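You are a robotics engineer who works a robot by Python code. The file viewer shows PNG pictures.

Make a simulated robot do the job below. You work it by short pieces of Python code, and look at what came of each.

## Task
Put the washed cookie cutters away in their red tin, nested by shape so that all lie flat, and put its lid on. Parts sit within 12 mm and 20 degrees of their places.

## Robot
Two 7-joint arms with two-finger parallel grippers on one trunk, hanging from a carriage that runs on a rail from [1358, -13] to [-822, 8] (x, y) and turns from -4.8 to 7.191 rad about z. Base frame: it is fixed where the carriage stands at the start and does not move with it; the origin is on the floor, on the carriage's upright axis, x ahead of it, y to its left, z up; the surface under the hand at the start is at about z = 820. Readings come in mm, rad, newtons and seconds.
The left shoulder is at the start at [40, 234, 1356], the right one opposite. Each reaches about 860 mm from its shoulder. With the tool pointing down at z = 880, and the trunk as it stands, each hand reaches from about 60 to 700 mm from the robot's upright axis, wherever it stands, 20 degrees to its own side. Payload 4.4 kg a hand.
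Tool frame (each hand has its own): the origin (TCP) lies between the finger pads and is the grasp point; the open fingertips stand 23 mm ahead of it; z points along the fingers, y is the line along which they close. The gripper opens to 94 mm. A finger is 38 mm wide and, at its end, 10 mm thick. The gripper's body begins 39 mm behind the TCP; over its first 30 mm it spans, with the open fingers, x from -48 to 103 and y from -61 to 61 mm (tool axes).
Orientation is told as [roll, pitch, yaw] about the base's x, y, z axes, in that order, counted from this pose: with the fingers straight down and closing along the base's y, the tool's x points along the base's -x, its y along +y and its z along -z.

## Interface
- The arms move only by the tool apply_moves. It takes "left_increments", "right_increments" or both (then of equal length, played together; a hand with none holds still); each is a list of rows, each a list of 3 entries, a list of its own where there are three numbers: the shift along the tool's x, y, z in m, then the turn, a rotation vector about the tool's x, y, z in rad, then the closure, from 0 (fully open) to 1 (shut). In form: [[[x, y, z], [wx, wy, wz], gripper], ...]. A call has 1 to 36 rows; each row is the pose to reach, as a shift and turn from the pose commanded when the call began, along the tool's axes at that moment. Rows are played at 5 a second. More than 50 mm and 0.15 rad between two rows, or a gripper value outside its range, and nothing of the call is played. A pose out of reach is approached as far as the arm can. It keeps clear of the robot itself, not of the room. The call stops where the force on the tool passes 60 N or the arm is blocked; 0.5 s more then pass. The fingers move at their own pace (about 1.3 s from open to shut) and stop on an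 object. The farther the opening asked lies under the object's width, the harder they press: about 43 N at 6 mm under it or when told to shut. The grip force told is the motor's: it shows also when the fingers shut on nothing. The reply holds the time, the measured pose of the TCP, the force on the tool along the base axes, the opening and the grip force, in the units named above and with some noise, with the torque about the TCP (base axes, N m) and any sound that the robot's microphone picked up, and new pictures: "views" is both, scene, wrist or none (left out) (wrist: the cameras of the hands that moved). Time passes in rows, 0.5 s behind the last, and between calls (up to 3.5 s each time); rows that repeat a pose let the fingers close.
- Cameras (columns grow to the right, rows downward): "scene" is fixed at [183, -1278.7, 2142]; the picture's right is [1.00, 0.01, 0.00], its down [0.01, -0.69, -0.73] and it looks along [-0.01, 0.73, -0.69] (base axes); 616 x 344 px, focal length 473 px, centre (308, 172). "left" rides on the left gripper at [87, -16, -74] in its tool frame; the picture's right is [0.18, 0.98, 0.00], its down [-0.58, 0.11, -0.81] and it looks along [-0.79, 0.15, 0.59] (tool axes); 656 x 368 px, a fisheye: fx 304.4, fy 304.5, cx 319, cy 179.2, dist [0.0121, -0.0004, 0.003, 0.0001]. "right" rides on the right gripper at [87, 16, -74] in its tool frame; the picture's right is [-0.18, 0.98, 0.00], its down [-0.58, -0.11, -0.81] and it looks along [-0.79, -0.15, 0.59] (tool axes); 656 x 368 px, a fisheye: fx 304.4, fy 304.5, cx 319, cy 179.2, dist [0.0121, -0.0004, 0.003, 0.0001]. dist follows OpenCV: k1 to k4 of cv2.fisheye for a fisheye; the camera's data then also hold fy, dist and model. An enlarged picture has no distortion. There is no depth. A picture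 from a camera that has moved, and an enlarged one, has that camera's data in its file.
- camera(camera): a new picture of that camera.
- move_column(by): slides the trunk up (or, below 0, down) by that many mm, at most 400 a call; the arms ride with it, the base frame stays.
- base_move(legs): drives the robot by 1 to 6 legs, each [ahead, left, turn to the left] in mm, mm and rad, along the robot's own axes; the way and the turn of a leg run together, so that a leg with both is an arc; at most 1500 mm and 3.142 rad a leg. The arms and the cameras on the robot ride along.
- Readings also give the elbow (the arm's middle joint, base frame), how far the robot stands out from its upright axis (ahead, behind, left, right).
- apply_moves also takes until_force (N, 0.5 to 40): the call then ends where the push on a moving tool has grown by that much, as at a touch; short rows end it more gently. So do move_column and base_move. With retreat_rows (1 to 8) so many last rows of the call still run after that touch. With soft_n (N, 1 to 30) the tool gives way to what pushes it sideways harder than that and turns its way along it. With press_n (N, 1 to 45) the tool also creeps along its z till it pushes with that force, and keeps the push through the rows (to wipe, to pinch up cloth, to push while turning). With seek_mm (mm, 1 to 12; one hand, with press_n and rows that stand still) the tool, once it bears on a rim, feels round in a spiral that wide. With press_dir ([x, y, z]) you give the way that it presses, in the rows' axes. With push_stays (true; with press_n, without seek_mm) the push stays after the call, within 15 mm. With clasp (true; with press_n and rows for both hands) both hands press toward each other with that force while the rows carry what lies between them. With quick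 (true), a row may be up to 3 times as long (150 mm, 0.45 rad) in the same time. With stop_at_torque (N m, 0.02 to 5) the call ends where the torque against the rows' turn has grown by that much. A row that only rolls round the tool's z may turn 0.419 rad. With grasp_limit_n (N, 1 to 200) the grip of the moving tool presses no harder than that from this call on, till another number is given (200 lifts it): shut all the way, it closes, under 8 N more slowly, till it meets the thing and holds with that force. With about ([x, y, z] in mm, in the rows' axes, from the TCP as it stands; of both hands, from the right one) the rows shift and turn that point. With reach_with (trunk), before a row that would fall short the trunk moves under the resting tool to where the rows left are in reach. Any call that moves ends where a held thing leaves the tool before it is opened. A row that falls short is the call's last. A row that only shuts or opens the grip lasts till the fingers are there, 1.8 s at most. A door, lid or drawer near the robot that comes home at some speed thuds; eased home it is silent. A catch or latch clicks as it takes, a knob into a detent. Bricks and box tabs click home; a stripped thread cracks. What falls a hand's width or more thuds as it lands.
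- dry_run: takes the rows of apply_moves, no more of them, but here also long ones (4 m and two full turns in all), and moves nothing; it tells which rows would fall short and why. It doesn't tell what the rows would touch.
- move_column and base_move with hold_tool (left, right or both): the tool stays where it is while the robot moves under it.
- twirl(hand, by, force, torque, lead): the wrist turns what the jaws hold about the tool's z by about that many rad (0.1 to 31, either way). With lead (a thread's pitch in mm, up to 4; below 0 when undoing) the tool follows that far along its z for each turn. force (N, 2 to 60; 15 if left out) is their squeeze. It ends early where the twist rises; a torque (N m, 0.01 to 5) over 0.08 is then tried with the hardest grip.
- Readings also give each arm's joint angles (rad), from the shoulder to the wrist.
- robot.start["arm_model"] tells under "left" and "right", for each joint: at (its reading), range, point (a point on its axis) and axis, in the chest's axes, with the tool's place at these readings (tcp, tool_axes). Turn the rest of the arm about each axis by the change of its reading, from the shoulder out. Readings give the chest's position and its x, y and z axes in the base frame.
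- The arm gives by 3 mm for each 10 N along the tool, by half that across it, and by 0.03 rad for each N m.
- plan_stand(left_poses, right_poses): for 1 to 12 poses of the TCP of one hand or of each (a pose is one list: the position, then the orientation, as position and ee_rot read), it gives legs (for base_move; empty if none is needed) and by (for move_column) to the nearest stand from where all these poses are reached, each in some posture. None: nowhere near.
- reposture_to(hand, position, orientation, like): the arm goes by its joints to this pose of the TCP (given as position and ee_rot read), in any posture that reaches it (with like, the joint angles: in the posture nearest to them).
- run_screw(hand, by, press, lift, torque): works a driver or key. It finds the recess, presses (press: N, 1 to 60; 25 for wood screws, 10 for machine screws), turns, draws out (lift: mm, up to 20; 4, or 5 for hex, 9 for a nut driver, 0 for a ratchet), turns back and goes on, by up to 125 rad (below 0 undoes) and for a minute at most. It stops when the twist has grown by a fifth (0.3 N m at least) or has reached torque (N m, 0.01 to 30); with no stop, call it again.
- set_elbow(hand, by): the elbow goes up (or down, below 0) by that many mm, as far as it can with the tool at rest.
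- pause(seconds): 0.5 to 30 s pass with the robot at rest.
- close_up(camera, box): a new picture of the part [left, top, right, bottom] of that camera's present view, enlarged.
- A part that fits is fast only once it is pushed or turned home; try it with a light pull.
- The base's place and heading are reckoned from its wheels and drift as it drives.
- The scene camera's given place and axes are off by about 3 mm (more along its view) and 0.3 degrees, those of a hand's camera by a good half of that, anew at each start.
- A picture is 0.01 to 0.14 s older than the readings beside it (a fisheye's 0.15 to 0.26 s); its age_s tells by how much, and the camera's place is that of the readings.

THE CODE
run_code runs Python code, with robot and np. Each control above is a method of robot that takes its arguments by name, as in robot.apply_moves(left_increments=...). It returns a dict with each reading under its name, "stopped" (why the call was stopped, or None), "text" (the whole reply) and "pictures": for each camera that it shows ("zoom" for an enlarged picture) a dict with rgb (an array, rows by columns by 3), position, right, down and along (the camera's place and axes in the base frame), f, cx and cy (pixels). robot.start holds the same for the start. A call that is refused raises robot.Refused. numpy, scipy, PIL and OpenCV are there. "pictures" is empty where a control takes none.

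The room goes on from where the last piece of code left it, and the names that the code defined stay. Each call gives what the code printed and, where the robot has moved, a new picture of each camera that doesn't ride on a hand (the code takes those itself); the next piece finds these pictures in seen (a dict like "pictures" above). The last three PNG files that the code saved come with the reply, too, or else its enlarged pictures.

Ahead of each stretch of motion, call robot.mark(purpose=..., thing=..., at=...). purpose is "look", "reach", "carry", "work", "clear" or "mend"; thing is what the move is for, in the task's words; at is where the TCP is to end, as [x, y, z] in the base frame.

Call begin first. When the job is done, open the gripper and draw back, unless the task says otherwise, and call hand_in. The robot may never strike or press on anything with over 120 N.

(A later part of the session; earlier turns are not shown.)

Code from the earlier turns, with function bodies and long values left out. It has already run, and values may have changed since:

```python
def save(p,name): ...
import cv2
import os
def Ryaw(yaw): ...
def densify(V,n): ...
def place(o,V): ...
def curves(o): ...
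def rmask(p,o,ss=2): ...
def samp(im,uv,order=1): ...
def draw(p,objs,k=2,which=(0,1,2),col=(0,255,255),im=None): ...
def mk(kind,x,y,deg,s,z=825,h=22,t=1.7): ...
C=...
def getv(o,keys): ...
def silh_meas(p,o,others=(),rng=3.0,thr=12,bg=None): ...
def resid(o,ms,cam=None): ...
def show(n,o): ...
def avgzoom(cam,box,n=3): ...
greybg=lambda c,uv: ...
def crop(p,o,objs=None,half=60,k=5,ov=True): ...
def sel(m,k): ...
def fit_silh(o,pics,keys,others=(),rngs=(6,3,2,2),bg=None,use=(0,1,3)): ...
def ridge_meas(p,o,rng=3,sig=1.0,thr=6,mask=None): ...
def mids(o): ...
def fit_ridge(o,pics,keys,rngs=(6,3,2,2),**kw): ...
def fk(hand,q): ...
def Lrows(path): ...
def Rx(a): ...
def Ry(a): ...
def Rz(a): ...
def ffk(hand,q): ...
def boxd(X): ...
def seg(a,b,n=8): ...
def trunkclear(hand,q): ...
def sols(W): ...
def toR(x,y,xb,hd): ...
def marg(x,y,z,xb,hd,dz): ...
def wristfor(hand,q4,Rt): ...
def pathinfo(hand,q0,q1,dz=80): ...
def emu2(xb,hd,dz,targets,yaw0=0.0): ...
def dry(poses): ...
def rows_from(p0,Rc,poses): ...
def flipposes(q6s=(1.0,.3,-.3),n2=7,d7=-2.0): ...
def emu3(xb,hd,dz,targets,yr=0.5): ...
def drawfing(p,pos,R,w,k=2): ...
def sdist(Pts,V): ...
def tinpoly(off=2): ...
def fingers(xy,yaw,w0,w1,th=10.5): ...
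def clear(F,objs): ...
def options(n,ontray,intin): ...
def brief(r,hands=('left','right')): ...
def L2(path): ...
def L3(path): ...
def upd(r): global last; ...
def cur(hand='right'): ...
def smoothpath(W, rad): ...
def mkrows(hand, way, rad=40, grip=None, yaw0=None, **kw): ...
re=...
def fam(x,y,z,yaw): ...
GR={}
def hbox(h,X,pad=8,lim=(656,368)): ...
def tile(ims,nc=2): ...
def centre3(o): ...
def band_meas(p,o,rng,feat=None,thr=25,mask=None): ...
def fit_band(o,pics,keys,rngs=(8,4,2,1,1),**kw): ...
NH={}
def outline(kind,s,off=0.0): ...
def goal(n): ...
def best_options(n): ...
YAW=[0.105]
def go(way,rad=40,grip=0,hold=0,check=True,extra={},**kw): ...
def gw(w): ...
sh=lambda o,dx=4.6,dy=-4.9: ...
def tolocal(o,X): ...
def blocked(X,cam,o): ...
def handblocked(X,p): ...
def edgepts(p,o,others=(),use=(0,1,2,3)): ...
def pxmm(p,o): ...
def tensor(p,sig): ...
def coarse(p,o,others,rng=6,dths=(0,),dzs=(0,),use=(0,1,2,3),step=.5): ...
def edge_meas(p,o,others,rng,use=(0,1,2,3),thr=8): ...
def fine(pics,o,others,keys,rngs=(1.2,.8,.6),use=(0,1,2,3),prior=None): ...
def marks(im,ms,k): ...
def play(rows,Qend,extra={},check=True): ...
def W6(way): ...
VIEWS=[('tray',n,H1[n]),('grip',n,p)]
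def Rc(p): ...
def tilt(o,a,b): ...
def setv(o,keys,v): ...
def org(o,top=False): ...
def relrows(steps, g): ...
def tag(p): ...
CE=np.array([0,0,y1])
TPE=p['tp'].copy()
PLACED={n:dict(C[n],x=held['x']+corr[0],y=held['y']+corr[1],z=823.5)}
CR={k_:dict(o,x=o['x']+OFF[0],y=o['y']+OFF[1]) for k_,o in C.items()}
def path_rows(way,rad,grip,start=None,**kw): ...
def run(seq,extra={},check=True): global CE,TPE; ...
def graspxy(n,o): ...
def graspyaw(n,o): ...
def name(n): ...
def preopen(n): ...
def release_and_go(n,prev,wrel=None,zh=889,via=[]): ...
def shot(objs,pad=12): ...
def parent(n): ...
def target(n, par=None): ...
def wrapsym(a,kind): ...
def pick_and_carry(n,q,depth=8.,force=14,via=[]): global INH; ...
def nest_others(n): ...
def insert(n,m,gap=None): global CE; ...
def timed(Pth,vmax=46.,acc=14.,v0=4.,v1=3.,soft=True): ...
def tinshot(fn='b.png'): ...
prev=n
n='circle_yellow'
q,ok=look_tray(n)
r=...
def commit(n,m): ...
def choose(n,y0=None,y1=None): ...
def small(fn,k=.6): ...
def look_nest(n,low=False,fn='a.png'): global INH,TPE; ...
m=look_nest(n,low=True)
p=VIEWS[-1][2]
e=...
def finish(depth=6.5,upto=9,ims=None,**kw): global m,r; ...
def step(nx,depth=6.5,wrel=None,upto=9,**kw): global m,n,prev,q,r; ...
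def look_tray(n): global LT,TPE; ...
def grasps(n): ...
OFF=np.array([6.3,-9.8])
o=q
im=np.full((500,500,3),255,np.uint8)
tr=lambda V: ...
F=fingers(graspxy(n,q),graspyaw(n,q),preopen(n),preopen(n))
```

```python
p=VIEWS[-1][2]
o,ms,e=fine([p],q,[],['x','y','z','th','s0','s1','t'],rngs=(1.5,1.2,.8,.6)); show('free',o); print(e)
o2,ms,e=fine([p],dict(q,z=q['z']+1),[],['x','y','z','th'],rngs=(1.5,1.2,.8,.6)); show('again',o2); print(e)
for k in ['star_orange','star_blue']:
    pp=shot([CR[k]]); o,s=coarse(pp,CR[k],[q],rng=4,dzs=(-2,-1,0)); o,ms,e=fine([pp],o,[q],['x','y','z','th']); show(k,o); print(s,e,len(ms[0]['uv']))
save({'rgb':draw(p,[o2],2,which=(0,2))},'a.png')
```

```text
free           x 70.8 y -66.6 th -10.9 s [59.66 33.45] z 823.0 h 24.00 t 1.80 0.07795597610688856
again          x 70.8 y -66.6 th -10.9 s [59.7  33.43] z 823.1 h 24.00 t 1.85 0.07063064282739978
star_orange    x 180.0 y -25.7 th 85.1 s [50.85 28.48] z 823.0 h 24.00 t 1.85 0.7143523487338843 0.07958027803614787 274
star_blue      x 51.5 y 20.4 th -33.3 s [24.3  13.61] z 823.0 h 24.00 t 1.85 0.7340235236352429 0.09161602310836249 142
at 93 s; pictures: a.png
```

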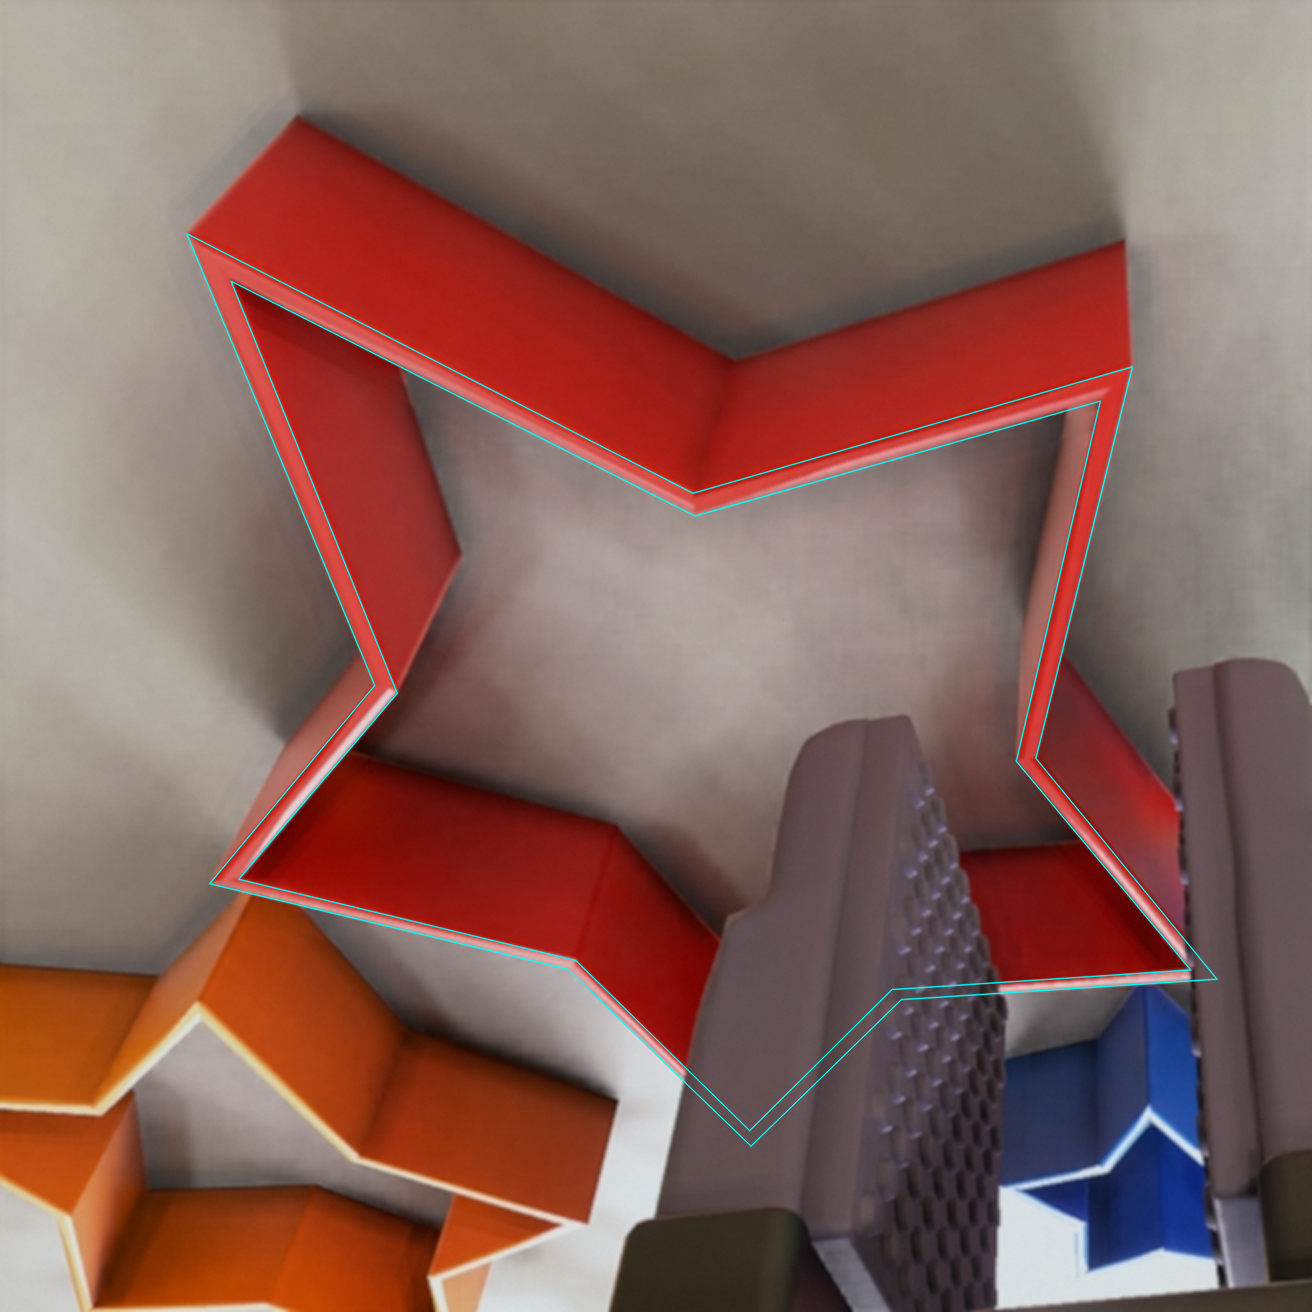

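```python
def look_nest(n,low=False,fn='a.png'):
    global TPE,INH
    k=C[n]['kind']; par=parent(n); tp,tR=cur(); c=tp+tR@INH['loc']; rot=[] if k=='circle' else ['th']; oth=nest_others(n); big=oth[min(1,len(oth)-1)]
    held=dict(C[n],x=c[0],y=c[1],z=c[2]-24,th=INH['dth']+YAW[0])
    p=shot([held,dict(big,z=big['z']+big['h']-5,h=5)],8); TPE=p['tp'].copy(); c=p['tp']+p['tR']@INH['loc']; held.update(x=c[0],y=c[1],z=c[2]-24,th=INH['dth']+np.arctan2(-p['tR'][1,0],-p['tR'][0,0]))
    held,s,=coarse(p,held,oth if low else [],rng=.5 if low else 3.5,dzs=(0,) if low else (-1.5,0,1.5),dths=(0,) if k=='circle' or low else np.arange(-.08,.081,.02))
    held.update(a=0,b=0); held,ms,e=fine([p],held,oth if low else [],['x','y','z','a','b']+rot,prior=dict(a=(0,.1),b=(0,.1)),rngs=(1.2,1,.8,.6))
    INH=dict(loc=(org(held,True)-p['tp'])@p['tR'],dth=held['th']-np.arctan2(-p['tR'][1,0],-p['tR'][0,0]))
    print('held tool',INH['loc'].round(1),'tilt %.1f %.1f deg'%(np.degrees(held['a']/100),np.degrees(held['b']/100)),'bottom z %.1f score %.2f e %.3f n %d/%d'%(org(held)[2],s,e,len(ms[0]['uv']),ms[0]['tot']))
    zr=None; fits=[]; sh_=np.zeros(2)
    for o in ([par] if par is big else [big,par]):
        occ=[held]+[dict(a,x=a['x']+sh_[0],y=a['y']+sh_[1]) for a in oth if a is not o]; o1=dict(o,x=o['x']+sh_[0],y=o['y']+sh_[1],z=zr or o['z'])
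        use=(0,2,3) if o is par else (0,2)
        q,s2=coarse(p,o1,occ,rng=(.5 if zr else 2) if low else (4 if o is NH[k] else 2.5),dzs=(0,) if zr else (-1,0,1),dths=(0,) if k=='circle' else (-.03,-.015,0,.015,.03),use=use)
        q,ms2,e2=fine([p],q,occ,['x','y']+([] if zr else ['z'])+rot,use=use); zr=q['z']; fits.append(q); sh_=np.array([q['x']-o['x'],q['y']-o['y']])
        print(' ring x %.1f y %.1f z %.1f th %.1f moved %.1f %.1f %.1fdeg score %.2f e %.3f n %d/%d'%(q['x'],q['y'],q['z'],np.degrees(q['th']),q['x']-o['x'],q['y']-o['y'],np.degrees(q['th']-o['th']),s2,e2,len(ms2[0]['uv']),ms2[0]['tot']))
    save({'rgb':marks(draw(p,[held]+fits,1,which=(0,)),ms2,1)},fn); VIEWS.append(('low' if low else 'nest',n,p,held,q))
    hb=org(held); g=target(n,q); dth=0 if k=='circle' else wrapsym(g['th']-held['th'],k)
    clr=(-sdist(curves(held)[1][:,:2],place(q,outline(k,q['s'],q['t'])))).min()
    print('to go %.1f %.1f %.1fdeg, clearance now %.1f, tips over rim %.1f'%(g['x']-hb[0],g['y']-hb[1],np.degrees(dth),clr,p['tp'][2]-24-q['z']-q['h']))
    ok=s>.42 and s2>.42 and e<.13 and e2<.15 and abs(q['z']-822)<2.5 and np.hypot(held['a'],held['b'])<5
    if not low and par is NH[k] and ok: NH[k].update(x=q['x'],y=q['y'],th=q['th'])
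    return dict(p=p,held=held,par=q,g=g,dth=dth,ok=ok,clr=clr)
r=pick_and_carry(n,q,depth=9.5,force=14); m=look_nest(n); print(m['ok'])
```

```text
t 94.7 n 6 stop None pos [ 33.9 -62.5 863.4] err [-1.1 -2.8  2.8] rot [-0.002, -0.004, 1.382] F [-1.1, 0.4, -0.7] w 9.3 g 9.0 q [-0.74, 0.45, -0.78, 2.04, -0.27, -1.23, 0.73] ch 1431.7 ["right joints allow a turn about the tool's z of: [1.92, -5.236]"]
t 99.2 n 20 stop None pos [623.7 -44.1 875.7] err [-0.1  0.  -1.7] rot [-0.001, -0.001, 1.487] F [0.1, -0.2, -1.2] w 8.6 g 26.0 q [-0.26, 1.17, -0.43, 1.16, 1.42, -0.79, -0.62] ch 1431.7 ["right joints allow a turn about the tool's z of: [3.665, -2.269]"]
held tool [ -1.6 -36.5  12.9] tilt -0.1 -0.1 deg bottom z 838.9 score 0.70 e 0.059 n 212/212
 ring x 659.8 y -48.7 z 822.3 th -4.9 moved -0.3 -1.5 -0.2deg score 0.70 e 0.104 n 132/134
to go -1.0 -2.9 -2.0deg, clearance now -2.0, tips over rim 19.5
True
at 99 s; pictures: scene, a.png
```

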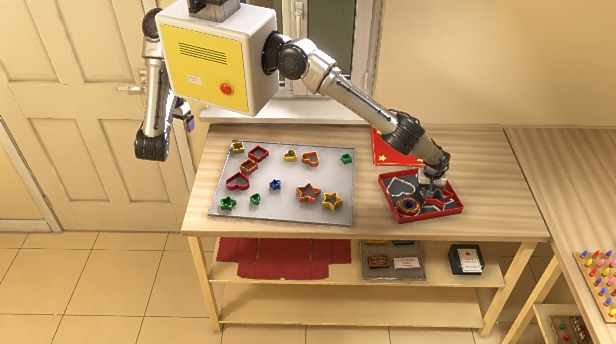

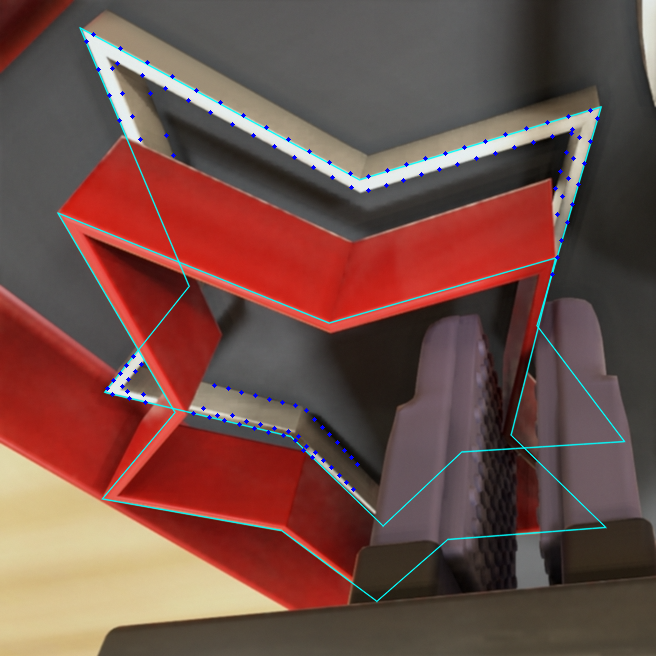

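```python
r=insert(n,m); m=look_nest(n,low=True); print(m['ok'])
```

```text
t 100.5 n 5 stop None pos [622.5 -43.7 860.4] err [-0.8  2.2  1.8] rot [-0.001, -0.002, 1.451] F [-0.8, -0.5, 0.1] w 8.6 g 26.2 q [-0.22, 1.12, -0.44, 1.11, 1.4, -0.79, -0.62] ch 1431.8 ["right joints allow a turn about the tool's z of: [3.665, -2.269]"]
held tool [ -1.6 -36.5  12.8] tilt 0.1 0.3 deg bottom z 823.5 score 0.71 e 0.068 n 188/200
 ring x 659.4 y -47.3 z 822.5 th -5.0 moved -0.4 1.4 -0.1deg score 0.73 e 0.063 n 87/93
to go 0.6 -0.6 -0.0deg, clearance now 1.9, tips over rim 3.9
True
at 100 s; pictures: scene, a.png
```

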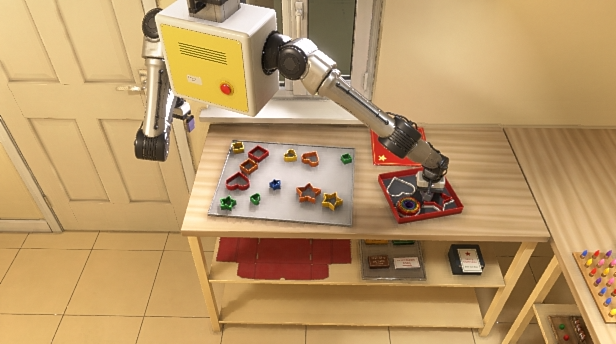

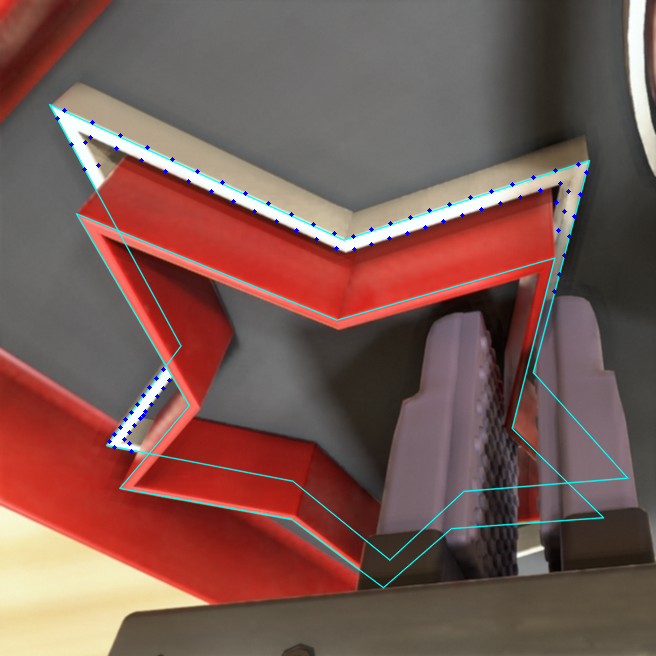

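```python
step('star_orange',wrel=20,upto=2,y0=67,y1=49)
```

```text
star_orange yaws [67. 49.] w 86.7 clear 7.5 25.1
t 104.7 n 17 stop None pos [171.6 -22.3 887.6] err [-0.1  1.5 -1.4] rot [0.001, 0.004, 1.179] F [-0.2, -0.1, 0.3] w 93.9 g 0.1 q [-0.66, 0.73, -0.59, 2.17, 0.11, -1.24, 0.85] ch 1431.4 ["right joints allow a turn about the tool's z of: [2.443, -5.236]"]
star_orange    x 176.3 y -25.6 th 85.2 s [50.85 28.48] z 825.3 h 24.00 t 1.85 moved -1.9 0.9 -0.2deg score 0.69 e 0.061 n 344/348
t 106.9 n 6 stop None pos [171.6 -22.9 865.1] err [ 1.8 -0.  -0.5] rot [0.005, -0.003, 1.169] F [0.0, -0.3, -0.2] w 86.1 g 11.5 q [-0.64, 0.7, -0.59, 2.1, 0.1, -1.19, 0.84] ch 1431.4 ["right joints allow a turn about the tool's z of: [2.443, -5.236]"]
t 110.6 n 17 stop None pos [652.4 -44.8 895.8] err [-1.1 -2.7  0.9] rot [-0.002, -0.003, 0.854] F [-0.4, -0.5, -0.7] w 86.0 g 12.6 q [-0.26, 1.14, -0.29, 1.1, 1.4, -0.89, -0.08] ch 1431.4 ["right joints allow a turn about the tool's z of: [3.142, -2.793]"]
held tool [ 0.8 -7.1 16. ] tilt -0.3 0.2 deg bottom z 855.7 score 0.67 e 0.062 n 326/330
 ring x 657.1 y -47.6 z 822.5 th -4.9 moved -1.8 -0.9 0.1deg score 0.64 e 0.070 n 201/206
to go -0.7 2.4 0.8deg, clearance now -0.4, tips over rim 25.2
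stopped at hover True
at 111 s; pictures: scene, t.png, u.png
```

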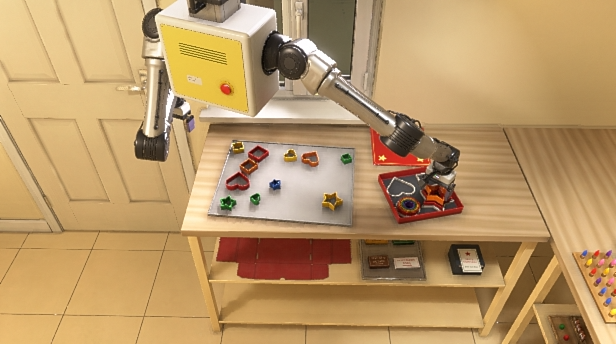

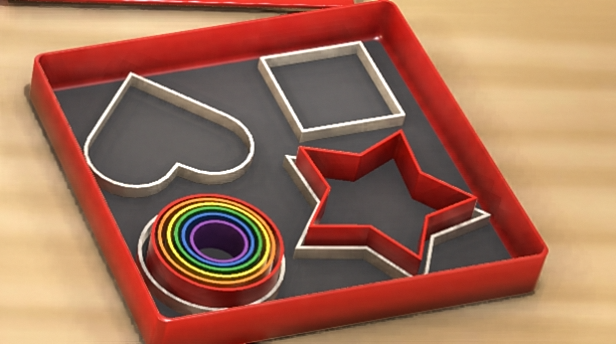

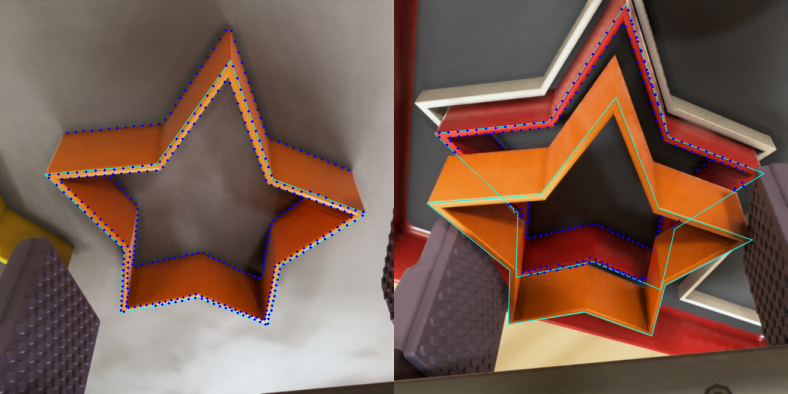

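```python
r=insert(n,m); m=look_nest(n,low=True); print(m['ok'])
```

```text
t 112.3 n 6 stop None pos [652.6 -40.9 871.7] err [ 0.4  1.3 -0.6] rot [-0.003, -0.005, 0.87] F [-0.5, 0.0, -0.4] w 86.0 g 13.0 q [-0.18, 1.08, -0.32, 1.02, 1.36, -0.89, -0.14] ch 1431.4 ["right joints allow a turn about the tool's z of: [4.363, -2.793]"]
held tool [ 0.8 -7.1 16. ] tilt -0.1 0.1 deg bottom z 831.8 score 0.69 e 0.079 n 285/295
 ring x 658.9 y -47.9 z 823.0 th -4.9 moved 1.9 -0.3 -0.0deg score 0.66 e 0.062 n 132/132
to go 1.2 -0.9 -0.1deg, clearance now 1.1, tips over rim 0.8
True
at 112 s; pictures: scene, a.png
```

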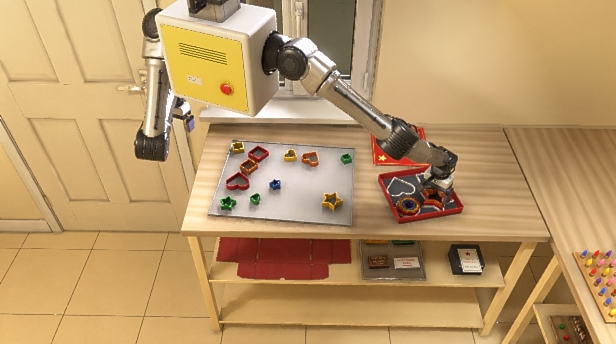

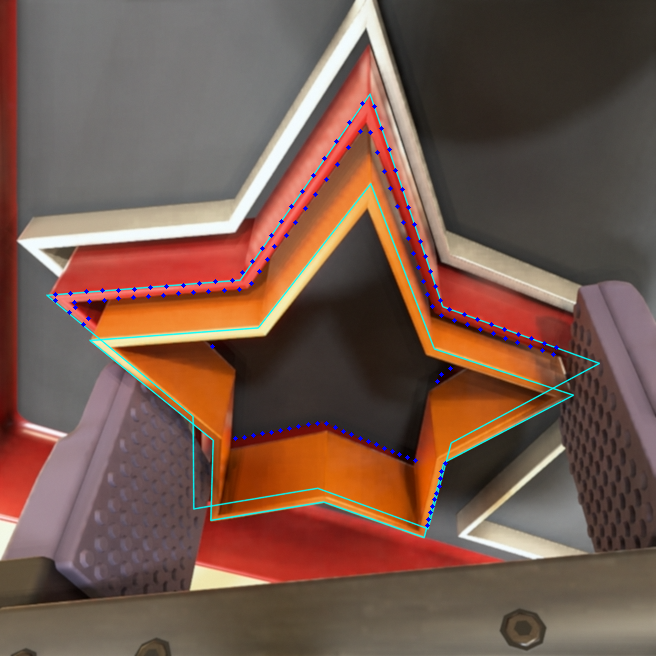

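```python
step('star_yellow',y0=46,y1=49)
```

```text
star_yellow yaws [46. 49.] w 72.9 clear 99.0 29.1
t 116.1 n 16 stop None pos [263.3 -60.5 888.3] err [ 0.1  1.8 -0.7] rot [-0.001, -0.005, 0.799] F [-0.3, -0.7, -0.3] w 83.9 g 0.1 q [-0.83, 0.88, -0.33, 2.13, 0.29, -1.03, 1.11] ch 1431.4 ["right joints allow a turn about the tool's z of: [2.793, -4.887]"]
star_yellow    x 266.0 y -63.4 th -8.0 s [42.   23.52] z 823.8 h 24.00 t 1.85 moved -0.8 2.5 -0.0deg score 0.70 e 0.067 n 347/349
t 118.7 n 6 stop None pos [260.7 -59.3 863.7] err [-1.7  0.5 -0.7] rot [-0.001, -0.005, 0.799] F [-0.7, -0.8, -0.1] w 72.0 g 11.4 q [-0.79, 0.83, -0.36, 2.04, 0.28, -1.0, 1.08] ch 1431.4 ["right joints allow a turn about the tool's z of: [2.793, -5.411]"]
t 122.0 n 15 stop None pos [656.1 -46.5 897.3] err [ 2.2 -2.8  2.4] rot [-0.004, -0.006, 0.86] F [0.3, 0.4, 0.3] w 71.9 g 12.5 q [-0.26, 1.16, -0.3, 1.1, 1.42, -0.88, -0.09] ch 1430.3 ["right joints allow a turn about the tool's z of: [3.142, -2.793]"]
held tool [ 0.5 -5.2 15. ] tilt -0.2 0.4 deg bottom z 858.7 score 0.68 e 0.059 n 323/328
 ring x 658.9 y -48.3 z 822.9 th -4.7 moved 1.9 -0.7 0.2deg score 0.67 e 0.067 n 118/118
 ring x 658.0 y -47.6 z 822.9 th 67.1 moved 0.3 -0.6 -0.1deg score 0.68 e 0.138 n 178/182
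to go -1.4 3.1 0.8deg, clearance now -1.2, tips over rim 26.9
t 123.9 n 7 stop None pos [652.9 -42.6 872.4] err [-1.6  1.3 -0.3] rot [-0.002, -0.005, 0.867] F [0.4, 0.2, 0.0] w 71.9 g 12.2 q [-0.18, 1.09, -0.34, 1.02, 1.38, -0.88, -0.14] ch 1430.3 ["right joints allow a turn about the tool's z of: [4.363, -2.793]"]
held tool [ 0.1 -5.3 15.3] tilt 0.3 -0.1 deg bottom z 833.3 score 0.67 e 0.058 n 272/291
 ring x 657.8 y -46.8 z 823.1 th -4.9 moved 0.8 0.7 -0.1deg score 0.69 e 0.057 n 116/117
 ring x 656.9 y -46.1 z 823.1 th 66.9 moved -1.2 1.4 -0.2deg score 0.63 e 0.057 n 125/127
to go -0.0 -0.1 0.2deg, clearance now 2.5, tips over rim 1.4
ok True
at 124 s; pictures: scene, t.png, u.png
```

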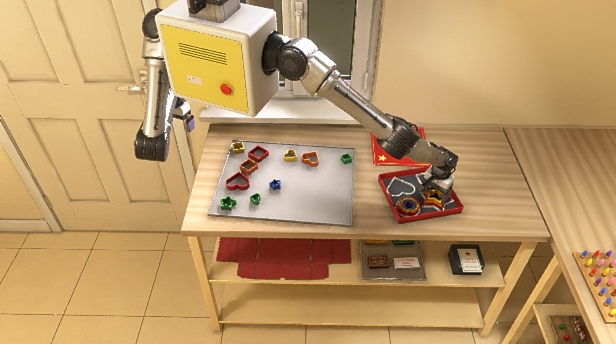

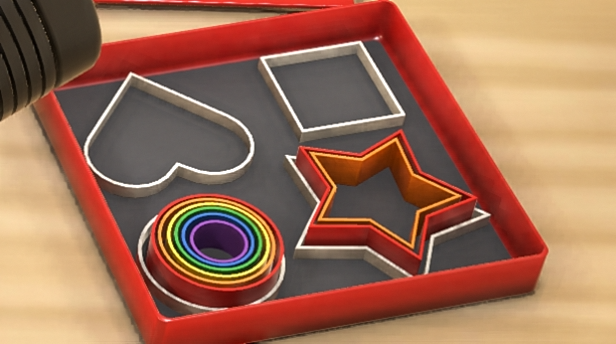

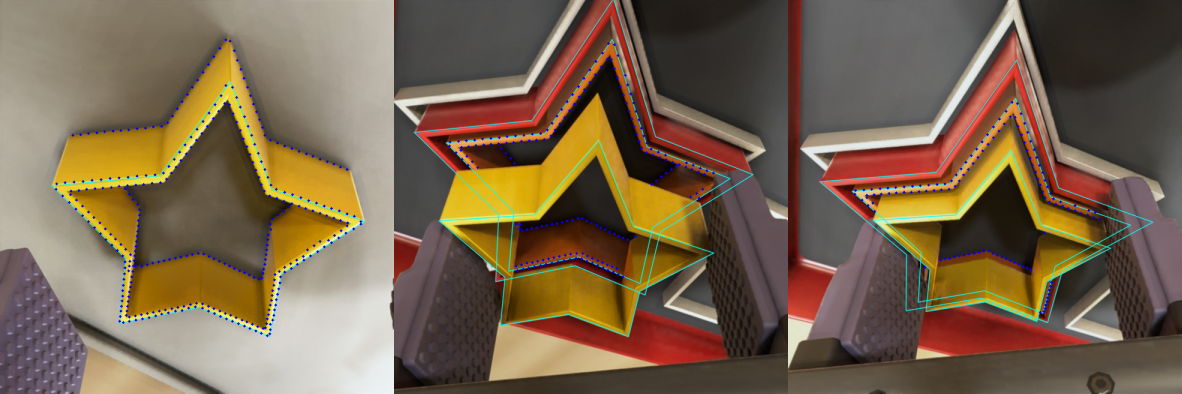

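```python
CE=CE+np.array([0,-.003,-.002]); step('star_green',y0=65,y1=49)
```

```text
star_green yaws [65. 49.] w 59.1 clear 43.7 32.0
t 129.4 n 24 stop None pos [-125.6  -81.1  887.9] err [ 1.6  0.  -1.1] rot [-0.003, 0.001, 1.14] F [0.6, 0.3, -1.0] w 70.3 g 0.1 q [-0.84, 0.15, -0.97, 1.86, -0.63, -1.27, 1.08] ch 1431.9 ["right joints allow a turn about the tool's z of: [2.269, -5.585]"]
star_green     x -122.5 y -81.2 th 83.1 s [33.15 18.56] z 823.6 h 24.00 t 1.85 moved 1.8 1.3 -0.1deg score 0.70 e 0.051 n 327/329
t 132.1 n 6 stop None pos [-124.7  -79.1  864.2] err [ 0.7  0.7 -0. ] rot [-0.003, 0.001, 1.138] F [-0.7, 0.0, -0.5] w 58.8 g 11.3 q [-0.82, 0.14, -0.95, 1.79, -0.61, -1.22, 1.09] ch 1431.9 ["right joints allow a turn about the tool's z of: [1.571, -5.585]"]
t 137.2 n 24 stop None pos [653.9 -44.7 895.4] err [-0.7 -0.8  0.5] rot [-0.003, 0.002, 0.857] F [0.6, 0.1, 0.4] w 58.8 g 11.0 q [-0.24, 1.15, -0.32, 1.09, 1.41, -0.89, -0.09] ch 1431.7 ["right joints allow a turn about the tool's z of: [3.142, -2.793]"]
held tool [ 0.3 -3.2 15.3] tilt -0.3 0.7 deg bottom z 856.6 score 0.64 e 0.077 n 313/315
 ring x 657.6 y -46.6 z 823.1 th -4.8 moved 0.6 0.9 0.1deg score 0.67 e 0.060 n 130/130
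 ring x 656.6 y -45.7 z 823.1 th -5.3 moved -0.3 0.3 -0.1deg score 0.71 e 0.126 n 162/162
to go 0.3 1.3 -0.0deg, clearance now 1.4, tips over rim 24.8
t 138.8 n 6 stop None pos [652.6 -43.  871.8] err [-2.1  0.1 -1.1] rot [-0.003, 0.002, 0.857] F [0.3, -0.1, 0.3] w 58.8 g 10.8 q [-0.17, 1.08, -0.34, 1.0, 1.38, -0.89, -0.14] ch 1431.7 ["right joints allow a turn about the tool's z of: [3.142, -2.793]"]
held tool [ 0.1 -3.2 15.4] tilt 0.1 0.2 deg bottom z 831.5 score 0.65 e 0.087 n 255/266
 ring x 657.2 y -46.4 z 821.9 th -4.7 moved 0.2 1.1 0.1deg score 0.70 e 0.102 n 152/153
 ring x 656.3 y -45.4 z 821.9 th -5.3 moved -0.3 0.2 0.1deg score 0.68 e 0.143 n 129/130
to go 0.7 0.2 0.1deg, clearance now 2.0, tips over rim 1.0
ok True
at 139 s; pictures: scene, t.png, u.png
```

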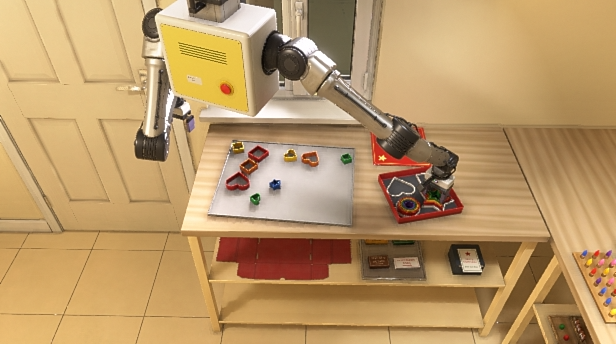

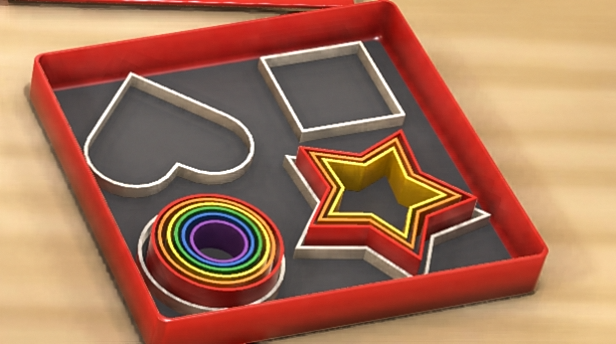

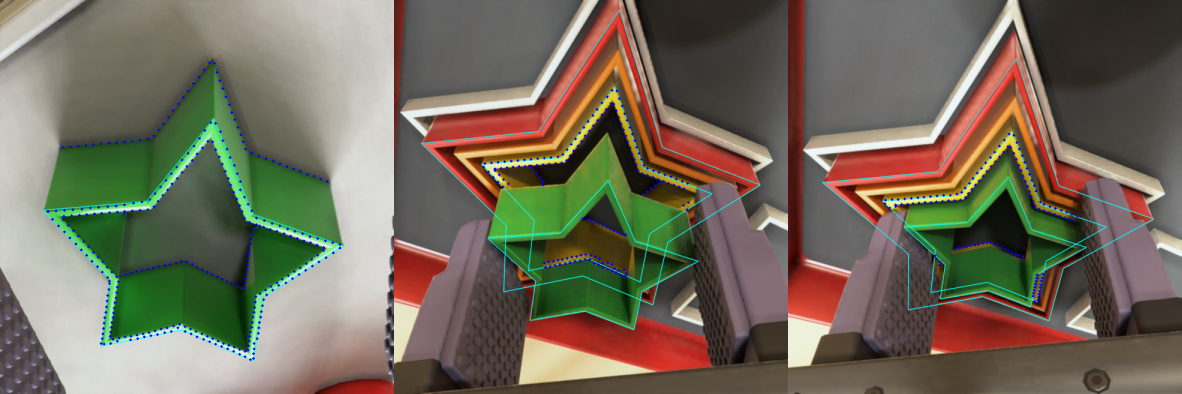

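```python
step('star_blue',y0=57,y1=85)
```

```text
star_blue yaws [57. 85.] w 43.5 clear 61.6 29.2
t 143.7 n 21 stop None pos [ 52.   16.5 889.2] err [ 0.8 -1.8  0.2] rot [-0.002, 0.0, 0.998] F [-0.2, -0.7, -0.6] w 54.8 g 0.1 q [-0.55, 0.44, -0.82, 2.13, -0.13, -1.45, 1.09] ch 1431.4 ["right joints allow a turn about the tool's z of: [1.92, -5.585]"]
star_blue      x 50.4 y 19.0 th -32.7 s [24.3  13.61] z 822.5 h 24.00 t 1.85 moved 0.9 -0.4 0.3deg score 0.71 e 0.078 n 315/316
t 146.2 n 6 stop None pos [ 50.4  19.3 864.5] err [-1.8  1.4  1.2] rot [-0.001, -0.002, 0.998] F [-0.4, 0.3, 0.7] w 43.0 g 11.0 q [-0.53, 0.43, -0.82, 2.04, -0.13, -1.38, 1.09] ch 1431.4 ["right joints allow a turn about the tool's z of: [1.92, -5.585]"]
t 150.5 n 20 stop None pos [658.7 -46.3 894.3] err [ 1.  -0.5 -0.6] rot [0.004, 0.001, 1.478] F [0.6, 0.2, -1.1] w 43.0 g 11.6 q [-0.18, 1.19, -0.47, 1.06, 1.52, -0.83, -0.74] ch 1432.0 ["right joints allow a turn about the tool's z of: [3.665, -2.269]"]
held tool [ 0.9  2.3 14.3] tilt -0.5 0.6 deg bottom z 856.2 score 0.65 e 0.081 n 298/300
 ring x 658.3 y -47.6 z 821.7 th -4.9 moved 1.3 -0.0 -0.1deg score 0.68 e 0.054 n 132/132
 ring x 655.7 y -46.9 z 821.7 th 65.9 moved 0.1 -1.2 -0.7deg score 0.69 e 0.070 n 136/145
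to go -0.8 0.5 -0.7deg, clearance now 1.6, tips over rim 24.8
t 152.1 n 6 stop None pos [659.  -46.6 871. ] err [ 0.6 -0.6 -0.5] rot [0.005, 0.0, 1.465] F [-0.1, 0.3, -0.3] w 43.0 g 11.1 q [-0.11, 1.12, -0.48, 0.97, 1.48, -0.84, -0.78] ch 1432.0 ["right joints allow a turn about the tool's z of: [3.84, -2.094]"]
held tool [ 1.2  2.3 13.9] tilt -0.7 0.6 deg bottom z 832.9 score 0.63 e 0.099 n 260/266
 ring x 659.1 y -48.4 z 822.6 th -4.9 moved 2.0 -0.9 -0.1deg score 0.71 e 0.053 n 151/151
 ring x 658.0 y -47.5 z 822.6 th 67.4 moved 2.3 -0.6 1.5deg score 0.55 e 0.168 n 84/102
to go 2.5 0.2 1.8deg, clearance now -0.0, tips over rim 0.2
ok False
at 152 s; pictures: scene, t.png, u.png
```

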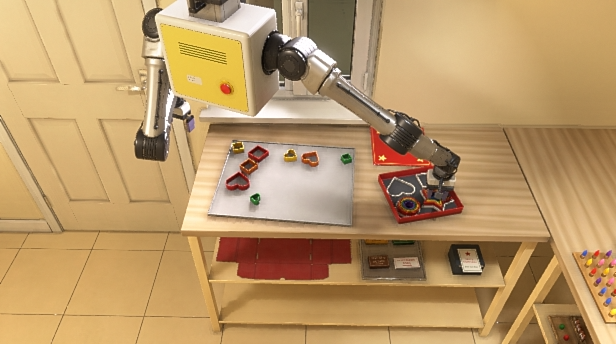

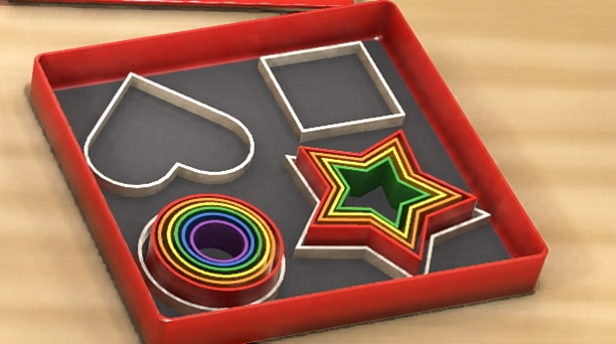

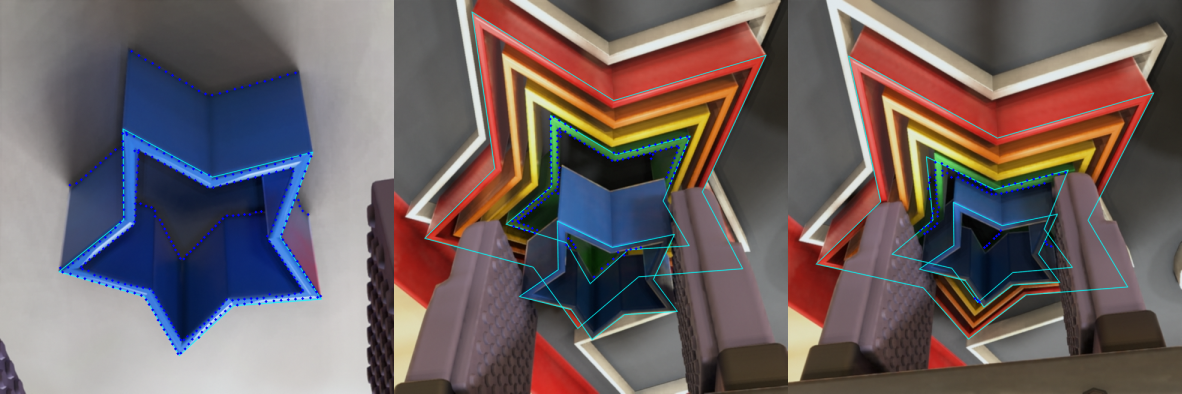

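```python
save({'rgb':m['p']['rgb']},'b.png')
PLACED['star_red'].update(x=658.3,y=-47.6)
m=look_nest(n,low=True); print(m['ok'])
_look=look_nest
def look_nest(n,low=False,fn='a.png'):
    import io,contextlib
    buf=io.StringIO()
    with contextlib.redirect_stdout(buf): mm=_look(n,low,fn)
    txt=buf.getvalue(); print(txt,end='')
    rings=re.findall(r'ring x ([-\d.]+) y ([-\d.]+)',txt)
    if not low and mm['ok'] and len(rings)==2: PLACED[C[n]['kind']+'_red'].update(x=float(rings[0][0]),y=float(rings[0][1]))
    return mm
```

```text
held tool [ 1.4  2.4 13.7] tilt -0.7 0.6 deg bottom z 833.1 score 0.63 e 0.082 n 261/266
 ring x 659.1 y -48.4 z 822.6 th -5.0 moved 0.8 -0.8 -0.1deg score 0.70 e 0.052 n 151/151
 ring x 656.4 y -47.7 z 822.6 th 65.7 moved 0.8 -0.8 -0.1deg score 0.64 e 0.076 n 99/100
to go 1.0 0.1 0.0deg, clearance now 1.7, tips over rim 0.2
True
at 152 s; pictures: b.png, a.png
```

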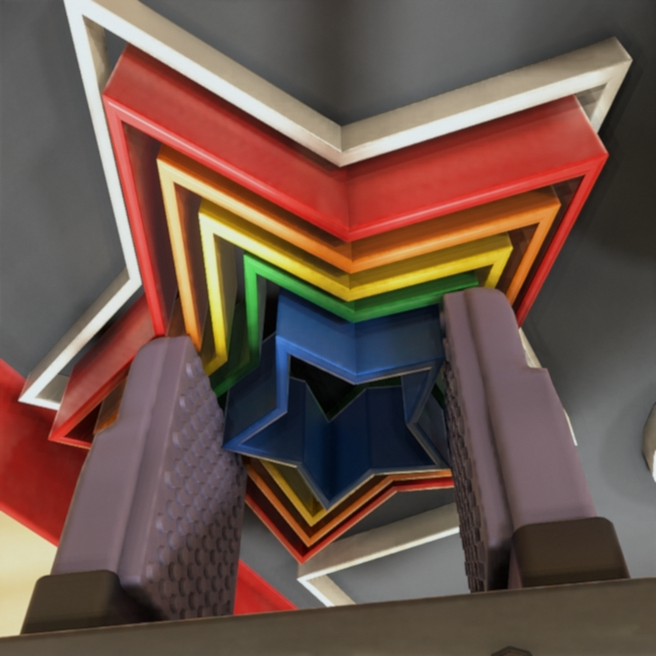

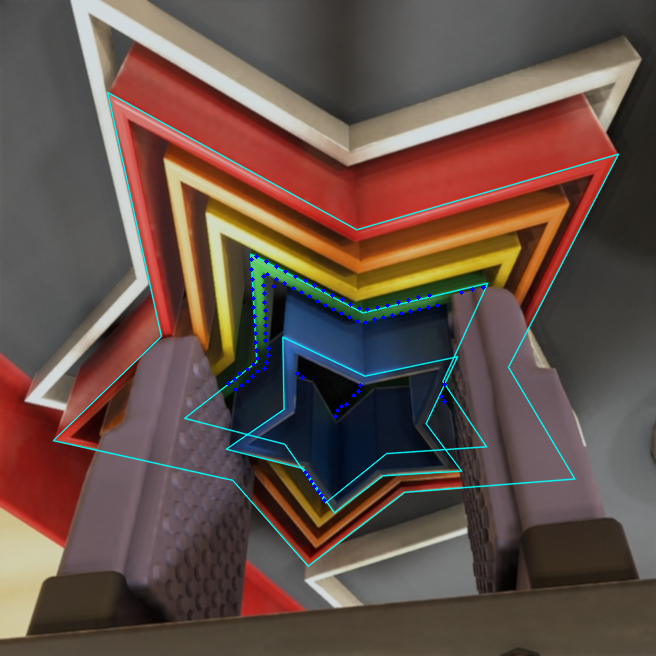

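```python
GAP=3.2
NH['square'].update(x=648.3,y=61.5); NH['heart'].update(x=534.5,y=3.3)
step('square_red',depth=9.5,y0=52,y1=103)
```

```text
square_red yaws [ 52. 103.] w 62.5 clear 14.8 11.5
t 157.4 n 23 stop None pos [-33.8 200.8 889.5] err [-0.7  0.1  0.5] rot [-0.001, -0.004, 0.905] F [-0.3, -0.8, -0.3] w 73.6 g 0.0 q [-0.11, 0.08, -0.96, 1.78, -0.05, -1.65, 1.23] ch 1432.1 ["right joints allow a turn about the tool's z of: [1.047, -5.585]"]
square_red     x -31.9 y 198.3 th 51.5 s [31.25] z 824.4 h 24.00 t 1.85 moved 1.2 -2.4 -0.2deg score 0.69 e 0.101 n 276/278
t 160.0 n 6 stop None pos [-31.1 199.2 861.7] err [ 0.8  0.9 -0.2] rot [0.003, -0.001, 0.895] F [0.1, 0.2, 0.5] w 61.3 g 11.8 q [-0.1, 0.09, -0.96, 1.7, -0.03, -1.56, 1.24] ch 1431.8 ["right joints allow a turn about the tool's z of: [1.222, -5.585]"]
t 164.6 n 22 stop None pos [647.6  62.2 878.2] err [-0.7  0.7  0.8] rot [0.0, 0.004, 1.798] F [-0.6, 0.6, 0.1] w 61.3 g 12.2 q [0.15, 1.03, -0.56, 0.99, 1.26, -0.98, -0.92] ch 1431.4 ["right joints allow a turn about the tool's z of: [4.014, -2.094]"]
held tool [ 1.   0.  12.7] tilt -0.3 -0.3 deg bottom z 841.4 score 0.68 e 0.081 n 239/240
 ring x 648.9 y 60.3 z 822.4 th 13.1 moved 0.6 -1.2 -0.3deg score 0.67 e 0.095 n 148/148
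to go 1.1 -0.1 0.1deg, clearance now 1.5, tips over rim 21.8
t 166.3 n 5 stop stopped in row 5 (right hand): the force on the tool changed by as much as was asked; the commanded pose now lies on the row's line, as far along as the tool got pos [650.4  61.4 860.6] err [ 1.9 -0.1  2.1] rot [0.0, 0.003, 1.807] F [0.3, 0.4, 0.1] w 61.3 g 11.6 q [0.18, 0.98, -0.57, 0.89, 1.26, -0.96, -0.99] ch 1431.4 ["right joints allow a turn about the tool's z of: [5.061, -1.92]", "stopped in row 5 (right hand): the force on the tool changed by as much as was asked; the commanded pose now lies on the row's line, as far along as the tool got"]
held tool [ 0.9  0.1 12.8] tilt -0.1 -0.2 deg bottom z 823.9 score 0.70 e 0.048 n 214/214
 ring x 648.7 y 61.7 z 820.2 th 13.0 moved -0.2 1.4 -0.1deg score 0.75 e 0.056 n 63/65
to go -1.5 1.9 -0.5deg, clearance now 0.2, tips over rim 6.5
ok True
at 166 s; pictures: scene, t.png, u.png
```

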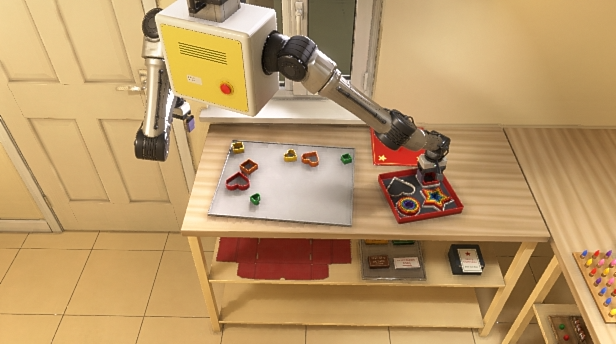

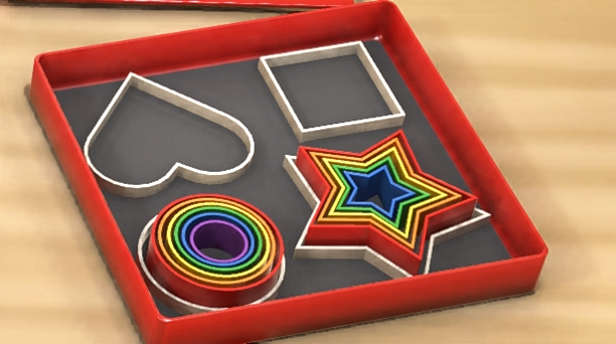

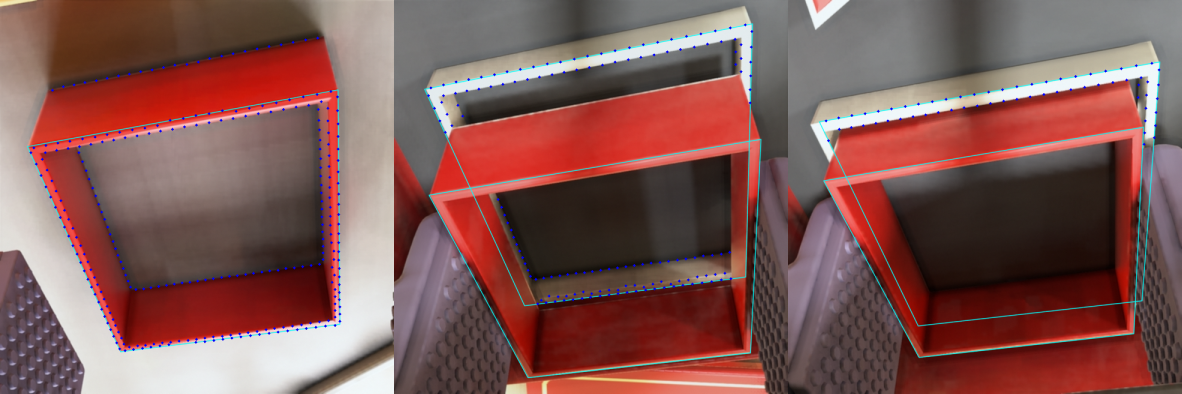

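```python
step('square_orange',y0=49,y1=103)
```

```text
square_orange yaws [ 49. 103.] w 53.5 clear 35.6 16.0
t 171.4 n 23 stop None pos [-65.4 122.  887. ] err [-0.4  1.  -2. ] rot [-0.002, 0.006, 0.862] F [-0.6, 0.0, 0.7] w 64.5 g 0.1 q [-0.32, 0.09, -0.98, 1.86, -0.21, -1.61, 1.27] ch 1431.3 ["right joints allow a turn about the tool's z of: [1.047, -5.934]"]
square_orange  x -63.1 y 118.9 th 49.4 s [26.73] z 823.9 h 24.00 t 1.85 moved 2.0 -2.1 -0.0deg score 0.69 e 0.059 n 291/294
t 174.2 n 6 stop None pos [-62.6 120.8 865.1] err [0.5 1.9 0.6] rot [0.0, 0.006, 0.862] F [-0.1, 0.2, -0.9] w 52.3 g 12.7 q [-0.31, 0.1, -0.98, 1.79, -0.2, -1.54, 1.28] ch 1431.3 ["right joints allow a turn about the tool's z of: [1.047, -5.76]"]
t 179.0 n 22 stop None pos [650.2  57.4 894.7] err [ 0.  -2.4 -0.2] rot [-0.003, 0.007, 1.807] F [1.3, -0.9, 0.0] w 52.3 g 11.8 q [0.12, 1.08, -0.56, 1.06, 1.28, -0.99, -0.89] ch 1431.3 ["right joints allow a turn about the tool's z of: [4.014, -2.094]"]
held tool [ 0.6 -0.  16.1] tilt -0.4 -0.2 deg bottom z 855.2 score 0.68 e 0.074 n 229/230
 ring x 650.0 y 59.6 z 821.6 th 103.4 moved -0.1 -0.2 -0.0deg score 0.66 e 0.056 n 144/144
to go 0.1 2.7 0.1deg, clearance now 0.0, tips over rim 25.7
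t 180.6 n 6 stop None pos [650.3  60.7 872.5] err [0.6 0.2 0.7] rot [-0.004, 0.007, 1.807] F [0.6, 0.1, -1.4] w 52.3 g 12.7 q [0.16, 1.01, -0.57, 0.96, 1.26, -0.97, -0.95] ch 1431.3 ["right joints allow a turn about the tool's z of: [5.061, -1.92]"]
held tool [ 0.7  0.  15.8] tilt -0.2 -0.1 deg bottom z 832.7 score 0.74 e 0.090 n 207/207
 ring x 649.5 y 61.6 z 823.3 th 103.5 moved -0.5 2.0 0.1deg score 0.58 e 0.045 n 80/83
to go -0.2 2.5 0.1deg, clearance now 0.2, tips over rim 1.2
ok True
at 181 s; pictures: scene, t.png, u.png
```

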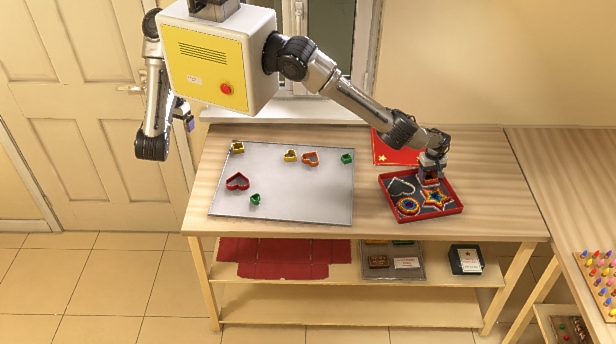

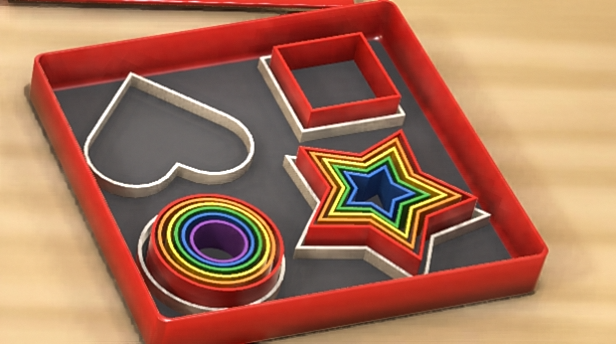

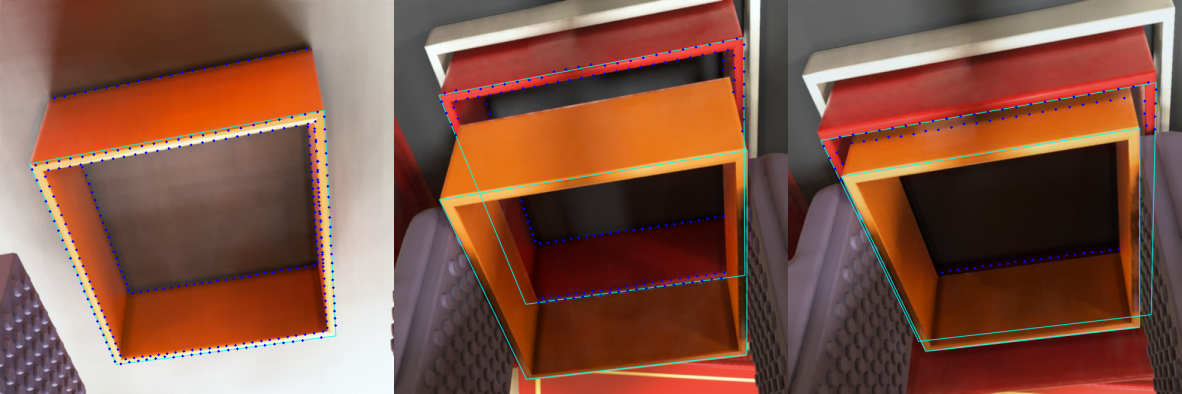

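```python
CE=CE+np.array([0,.003,0]); step('square_yellow',upto=2,y0=106,y1=103); save({'rgb':draw(m['p'],[m['held'],m['par']],1,which=(0,2))},'b.png')
```

```text
square_yellow yaws [106. 103.] w 44.4 clear 99.0 20.5
t 186.3 n 25 stop None pos [-121.9  239.2  888.9] err [ 0.   1.8 -0.1] rot [0.002, -0.002, 1.848] F [0.3, 0.1, 0.0] w 56.5 g 0.0 q [0.08, -0.08, -1.18, 1.53, 0.04, -1.63, 0.5] ch 1431.7 ["right joints allow a turn about the tool's z of: [0.698, -4.538]"]
square_yellow  x -120.0 y 235.0 th 16.0 s [22.21] z 822.9 h 24.00 t 1.85 moved 1.9 -2.4 -0.2deg score 0.75 e 0.055 n 284/290
t 188.8 n 6 stop None pos [-118.5  235.2  864. ] err [1.5 0.2 0.3] rot [0.002, -0.002, 1.848] F [0.4, -0.5, -0.7] w 43.1 g 11.9 q [0.07, -0.07, -1.18, 1.47, 0.04, -1.56, 0.5] ch 1431.7 ["right joints allow a turn about the tool's z of: [0.698, -4.538]"]
t 193.9 n 24 stop None pos [649.5  56.5 894. ] err [-0.2 -2.6 -0.9] rot [-0.004, -0.004, 1.808] F [0.9, -0.7, 0.0] w 43.1 g 12.3 q [0.1, 1.08, -0.54, 1.06, 1.29, -0.98, -0.9] ch 1431.2 ["right joints allow a turn about the tool's z of: [4.014, -2.094]"]
held tool [-0.4 -0.  15.5] tilt -0.0 -0.2 deg bottom z 854.4 score 0.68 e 0.048 n 218/218
 ring x 650.3 y 59.6 z 822.4 th 103.4 moved 0.2 -0.0 -0.0deg score 0.68 e 0.097 n 83/83
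 ring x 650.1 y 59.5 z 822.4 th 103.4 moved 0.3 0.3 -0.0deg score 0.69 e 0.097 n 123/123
to go 1.0 2.9 0.0deg, clearance now 0.0, tips over rim 23.6
stopped at hover True
at 194 s; pictures: scene, t.png, u.png, b.png
```

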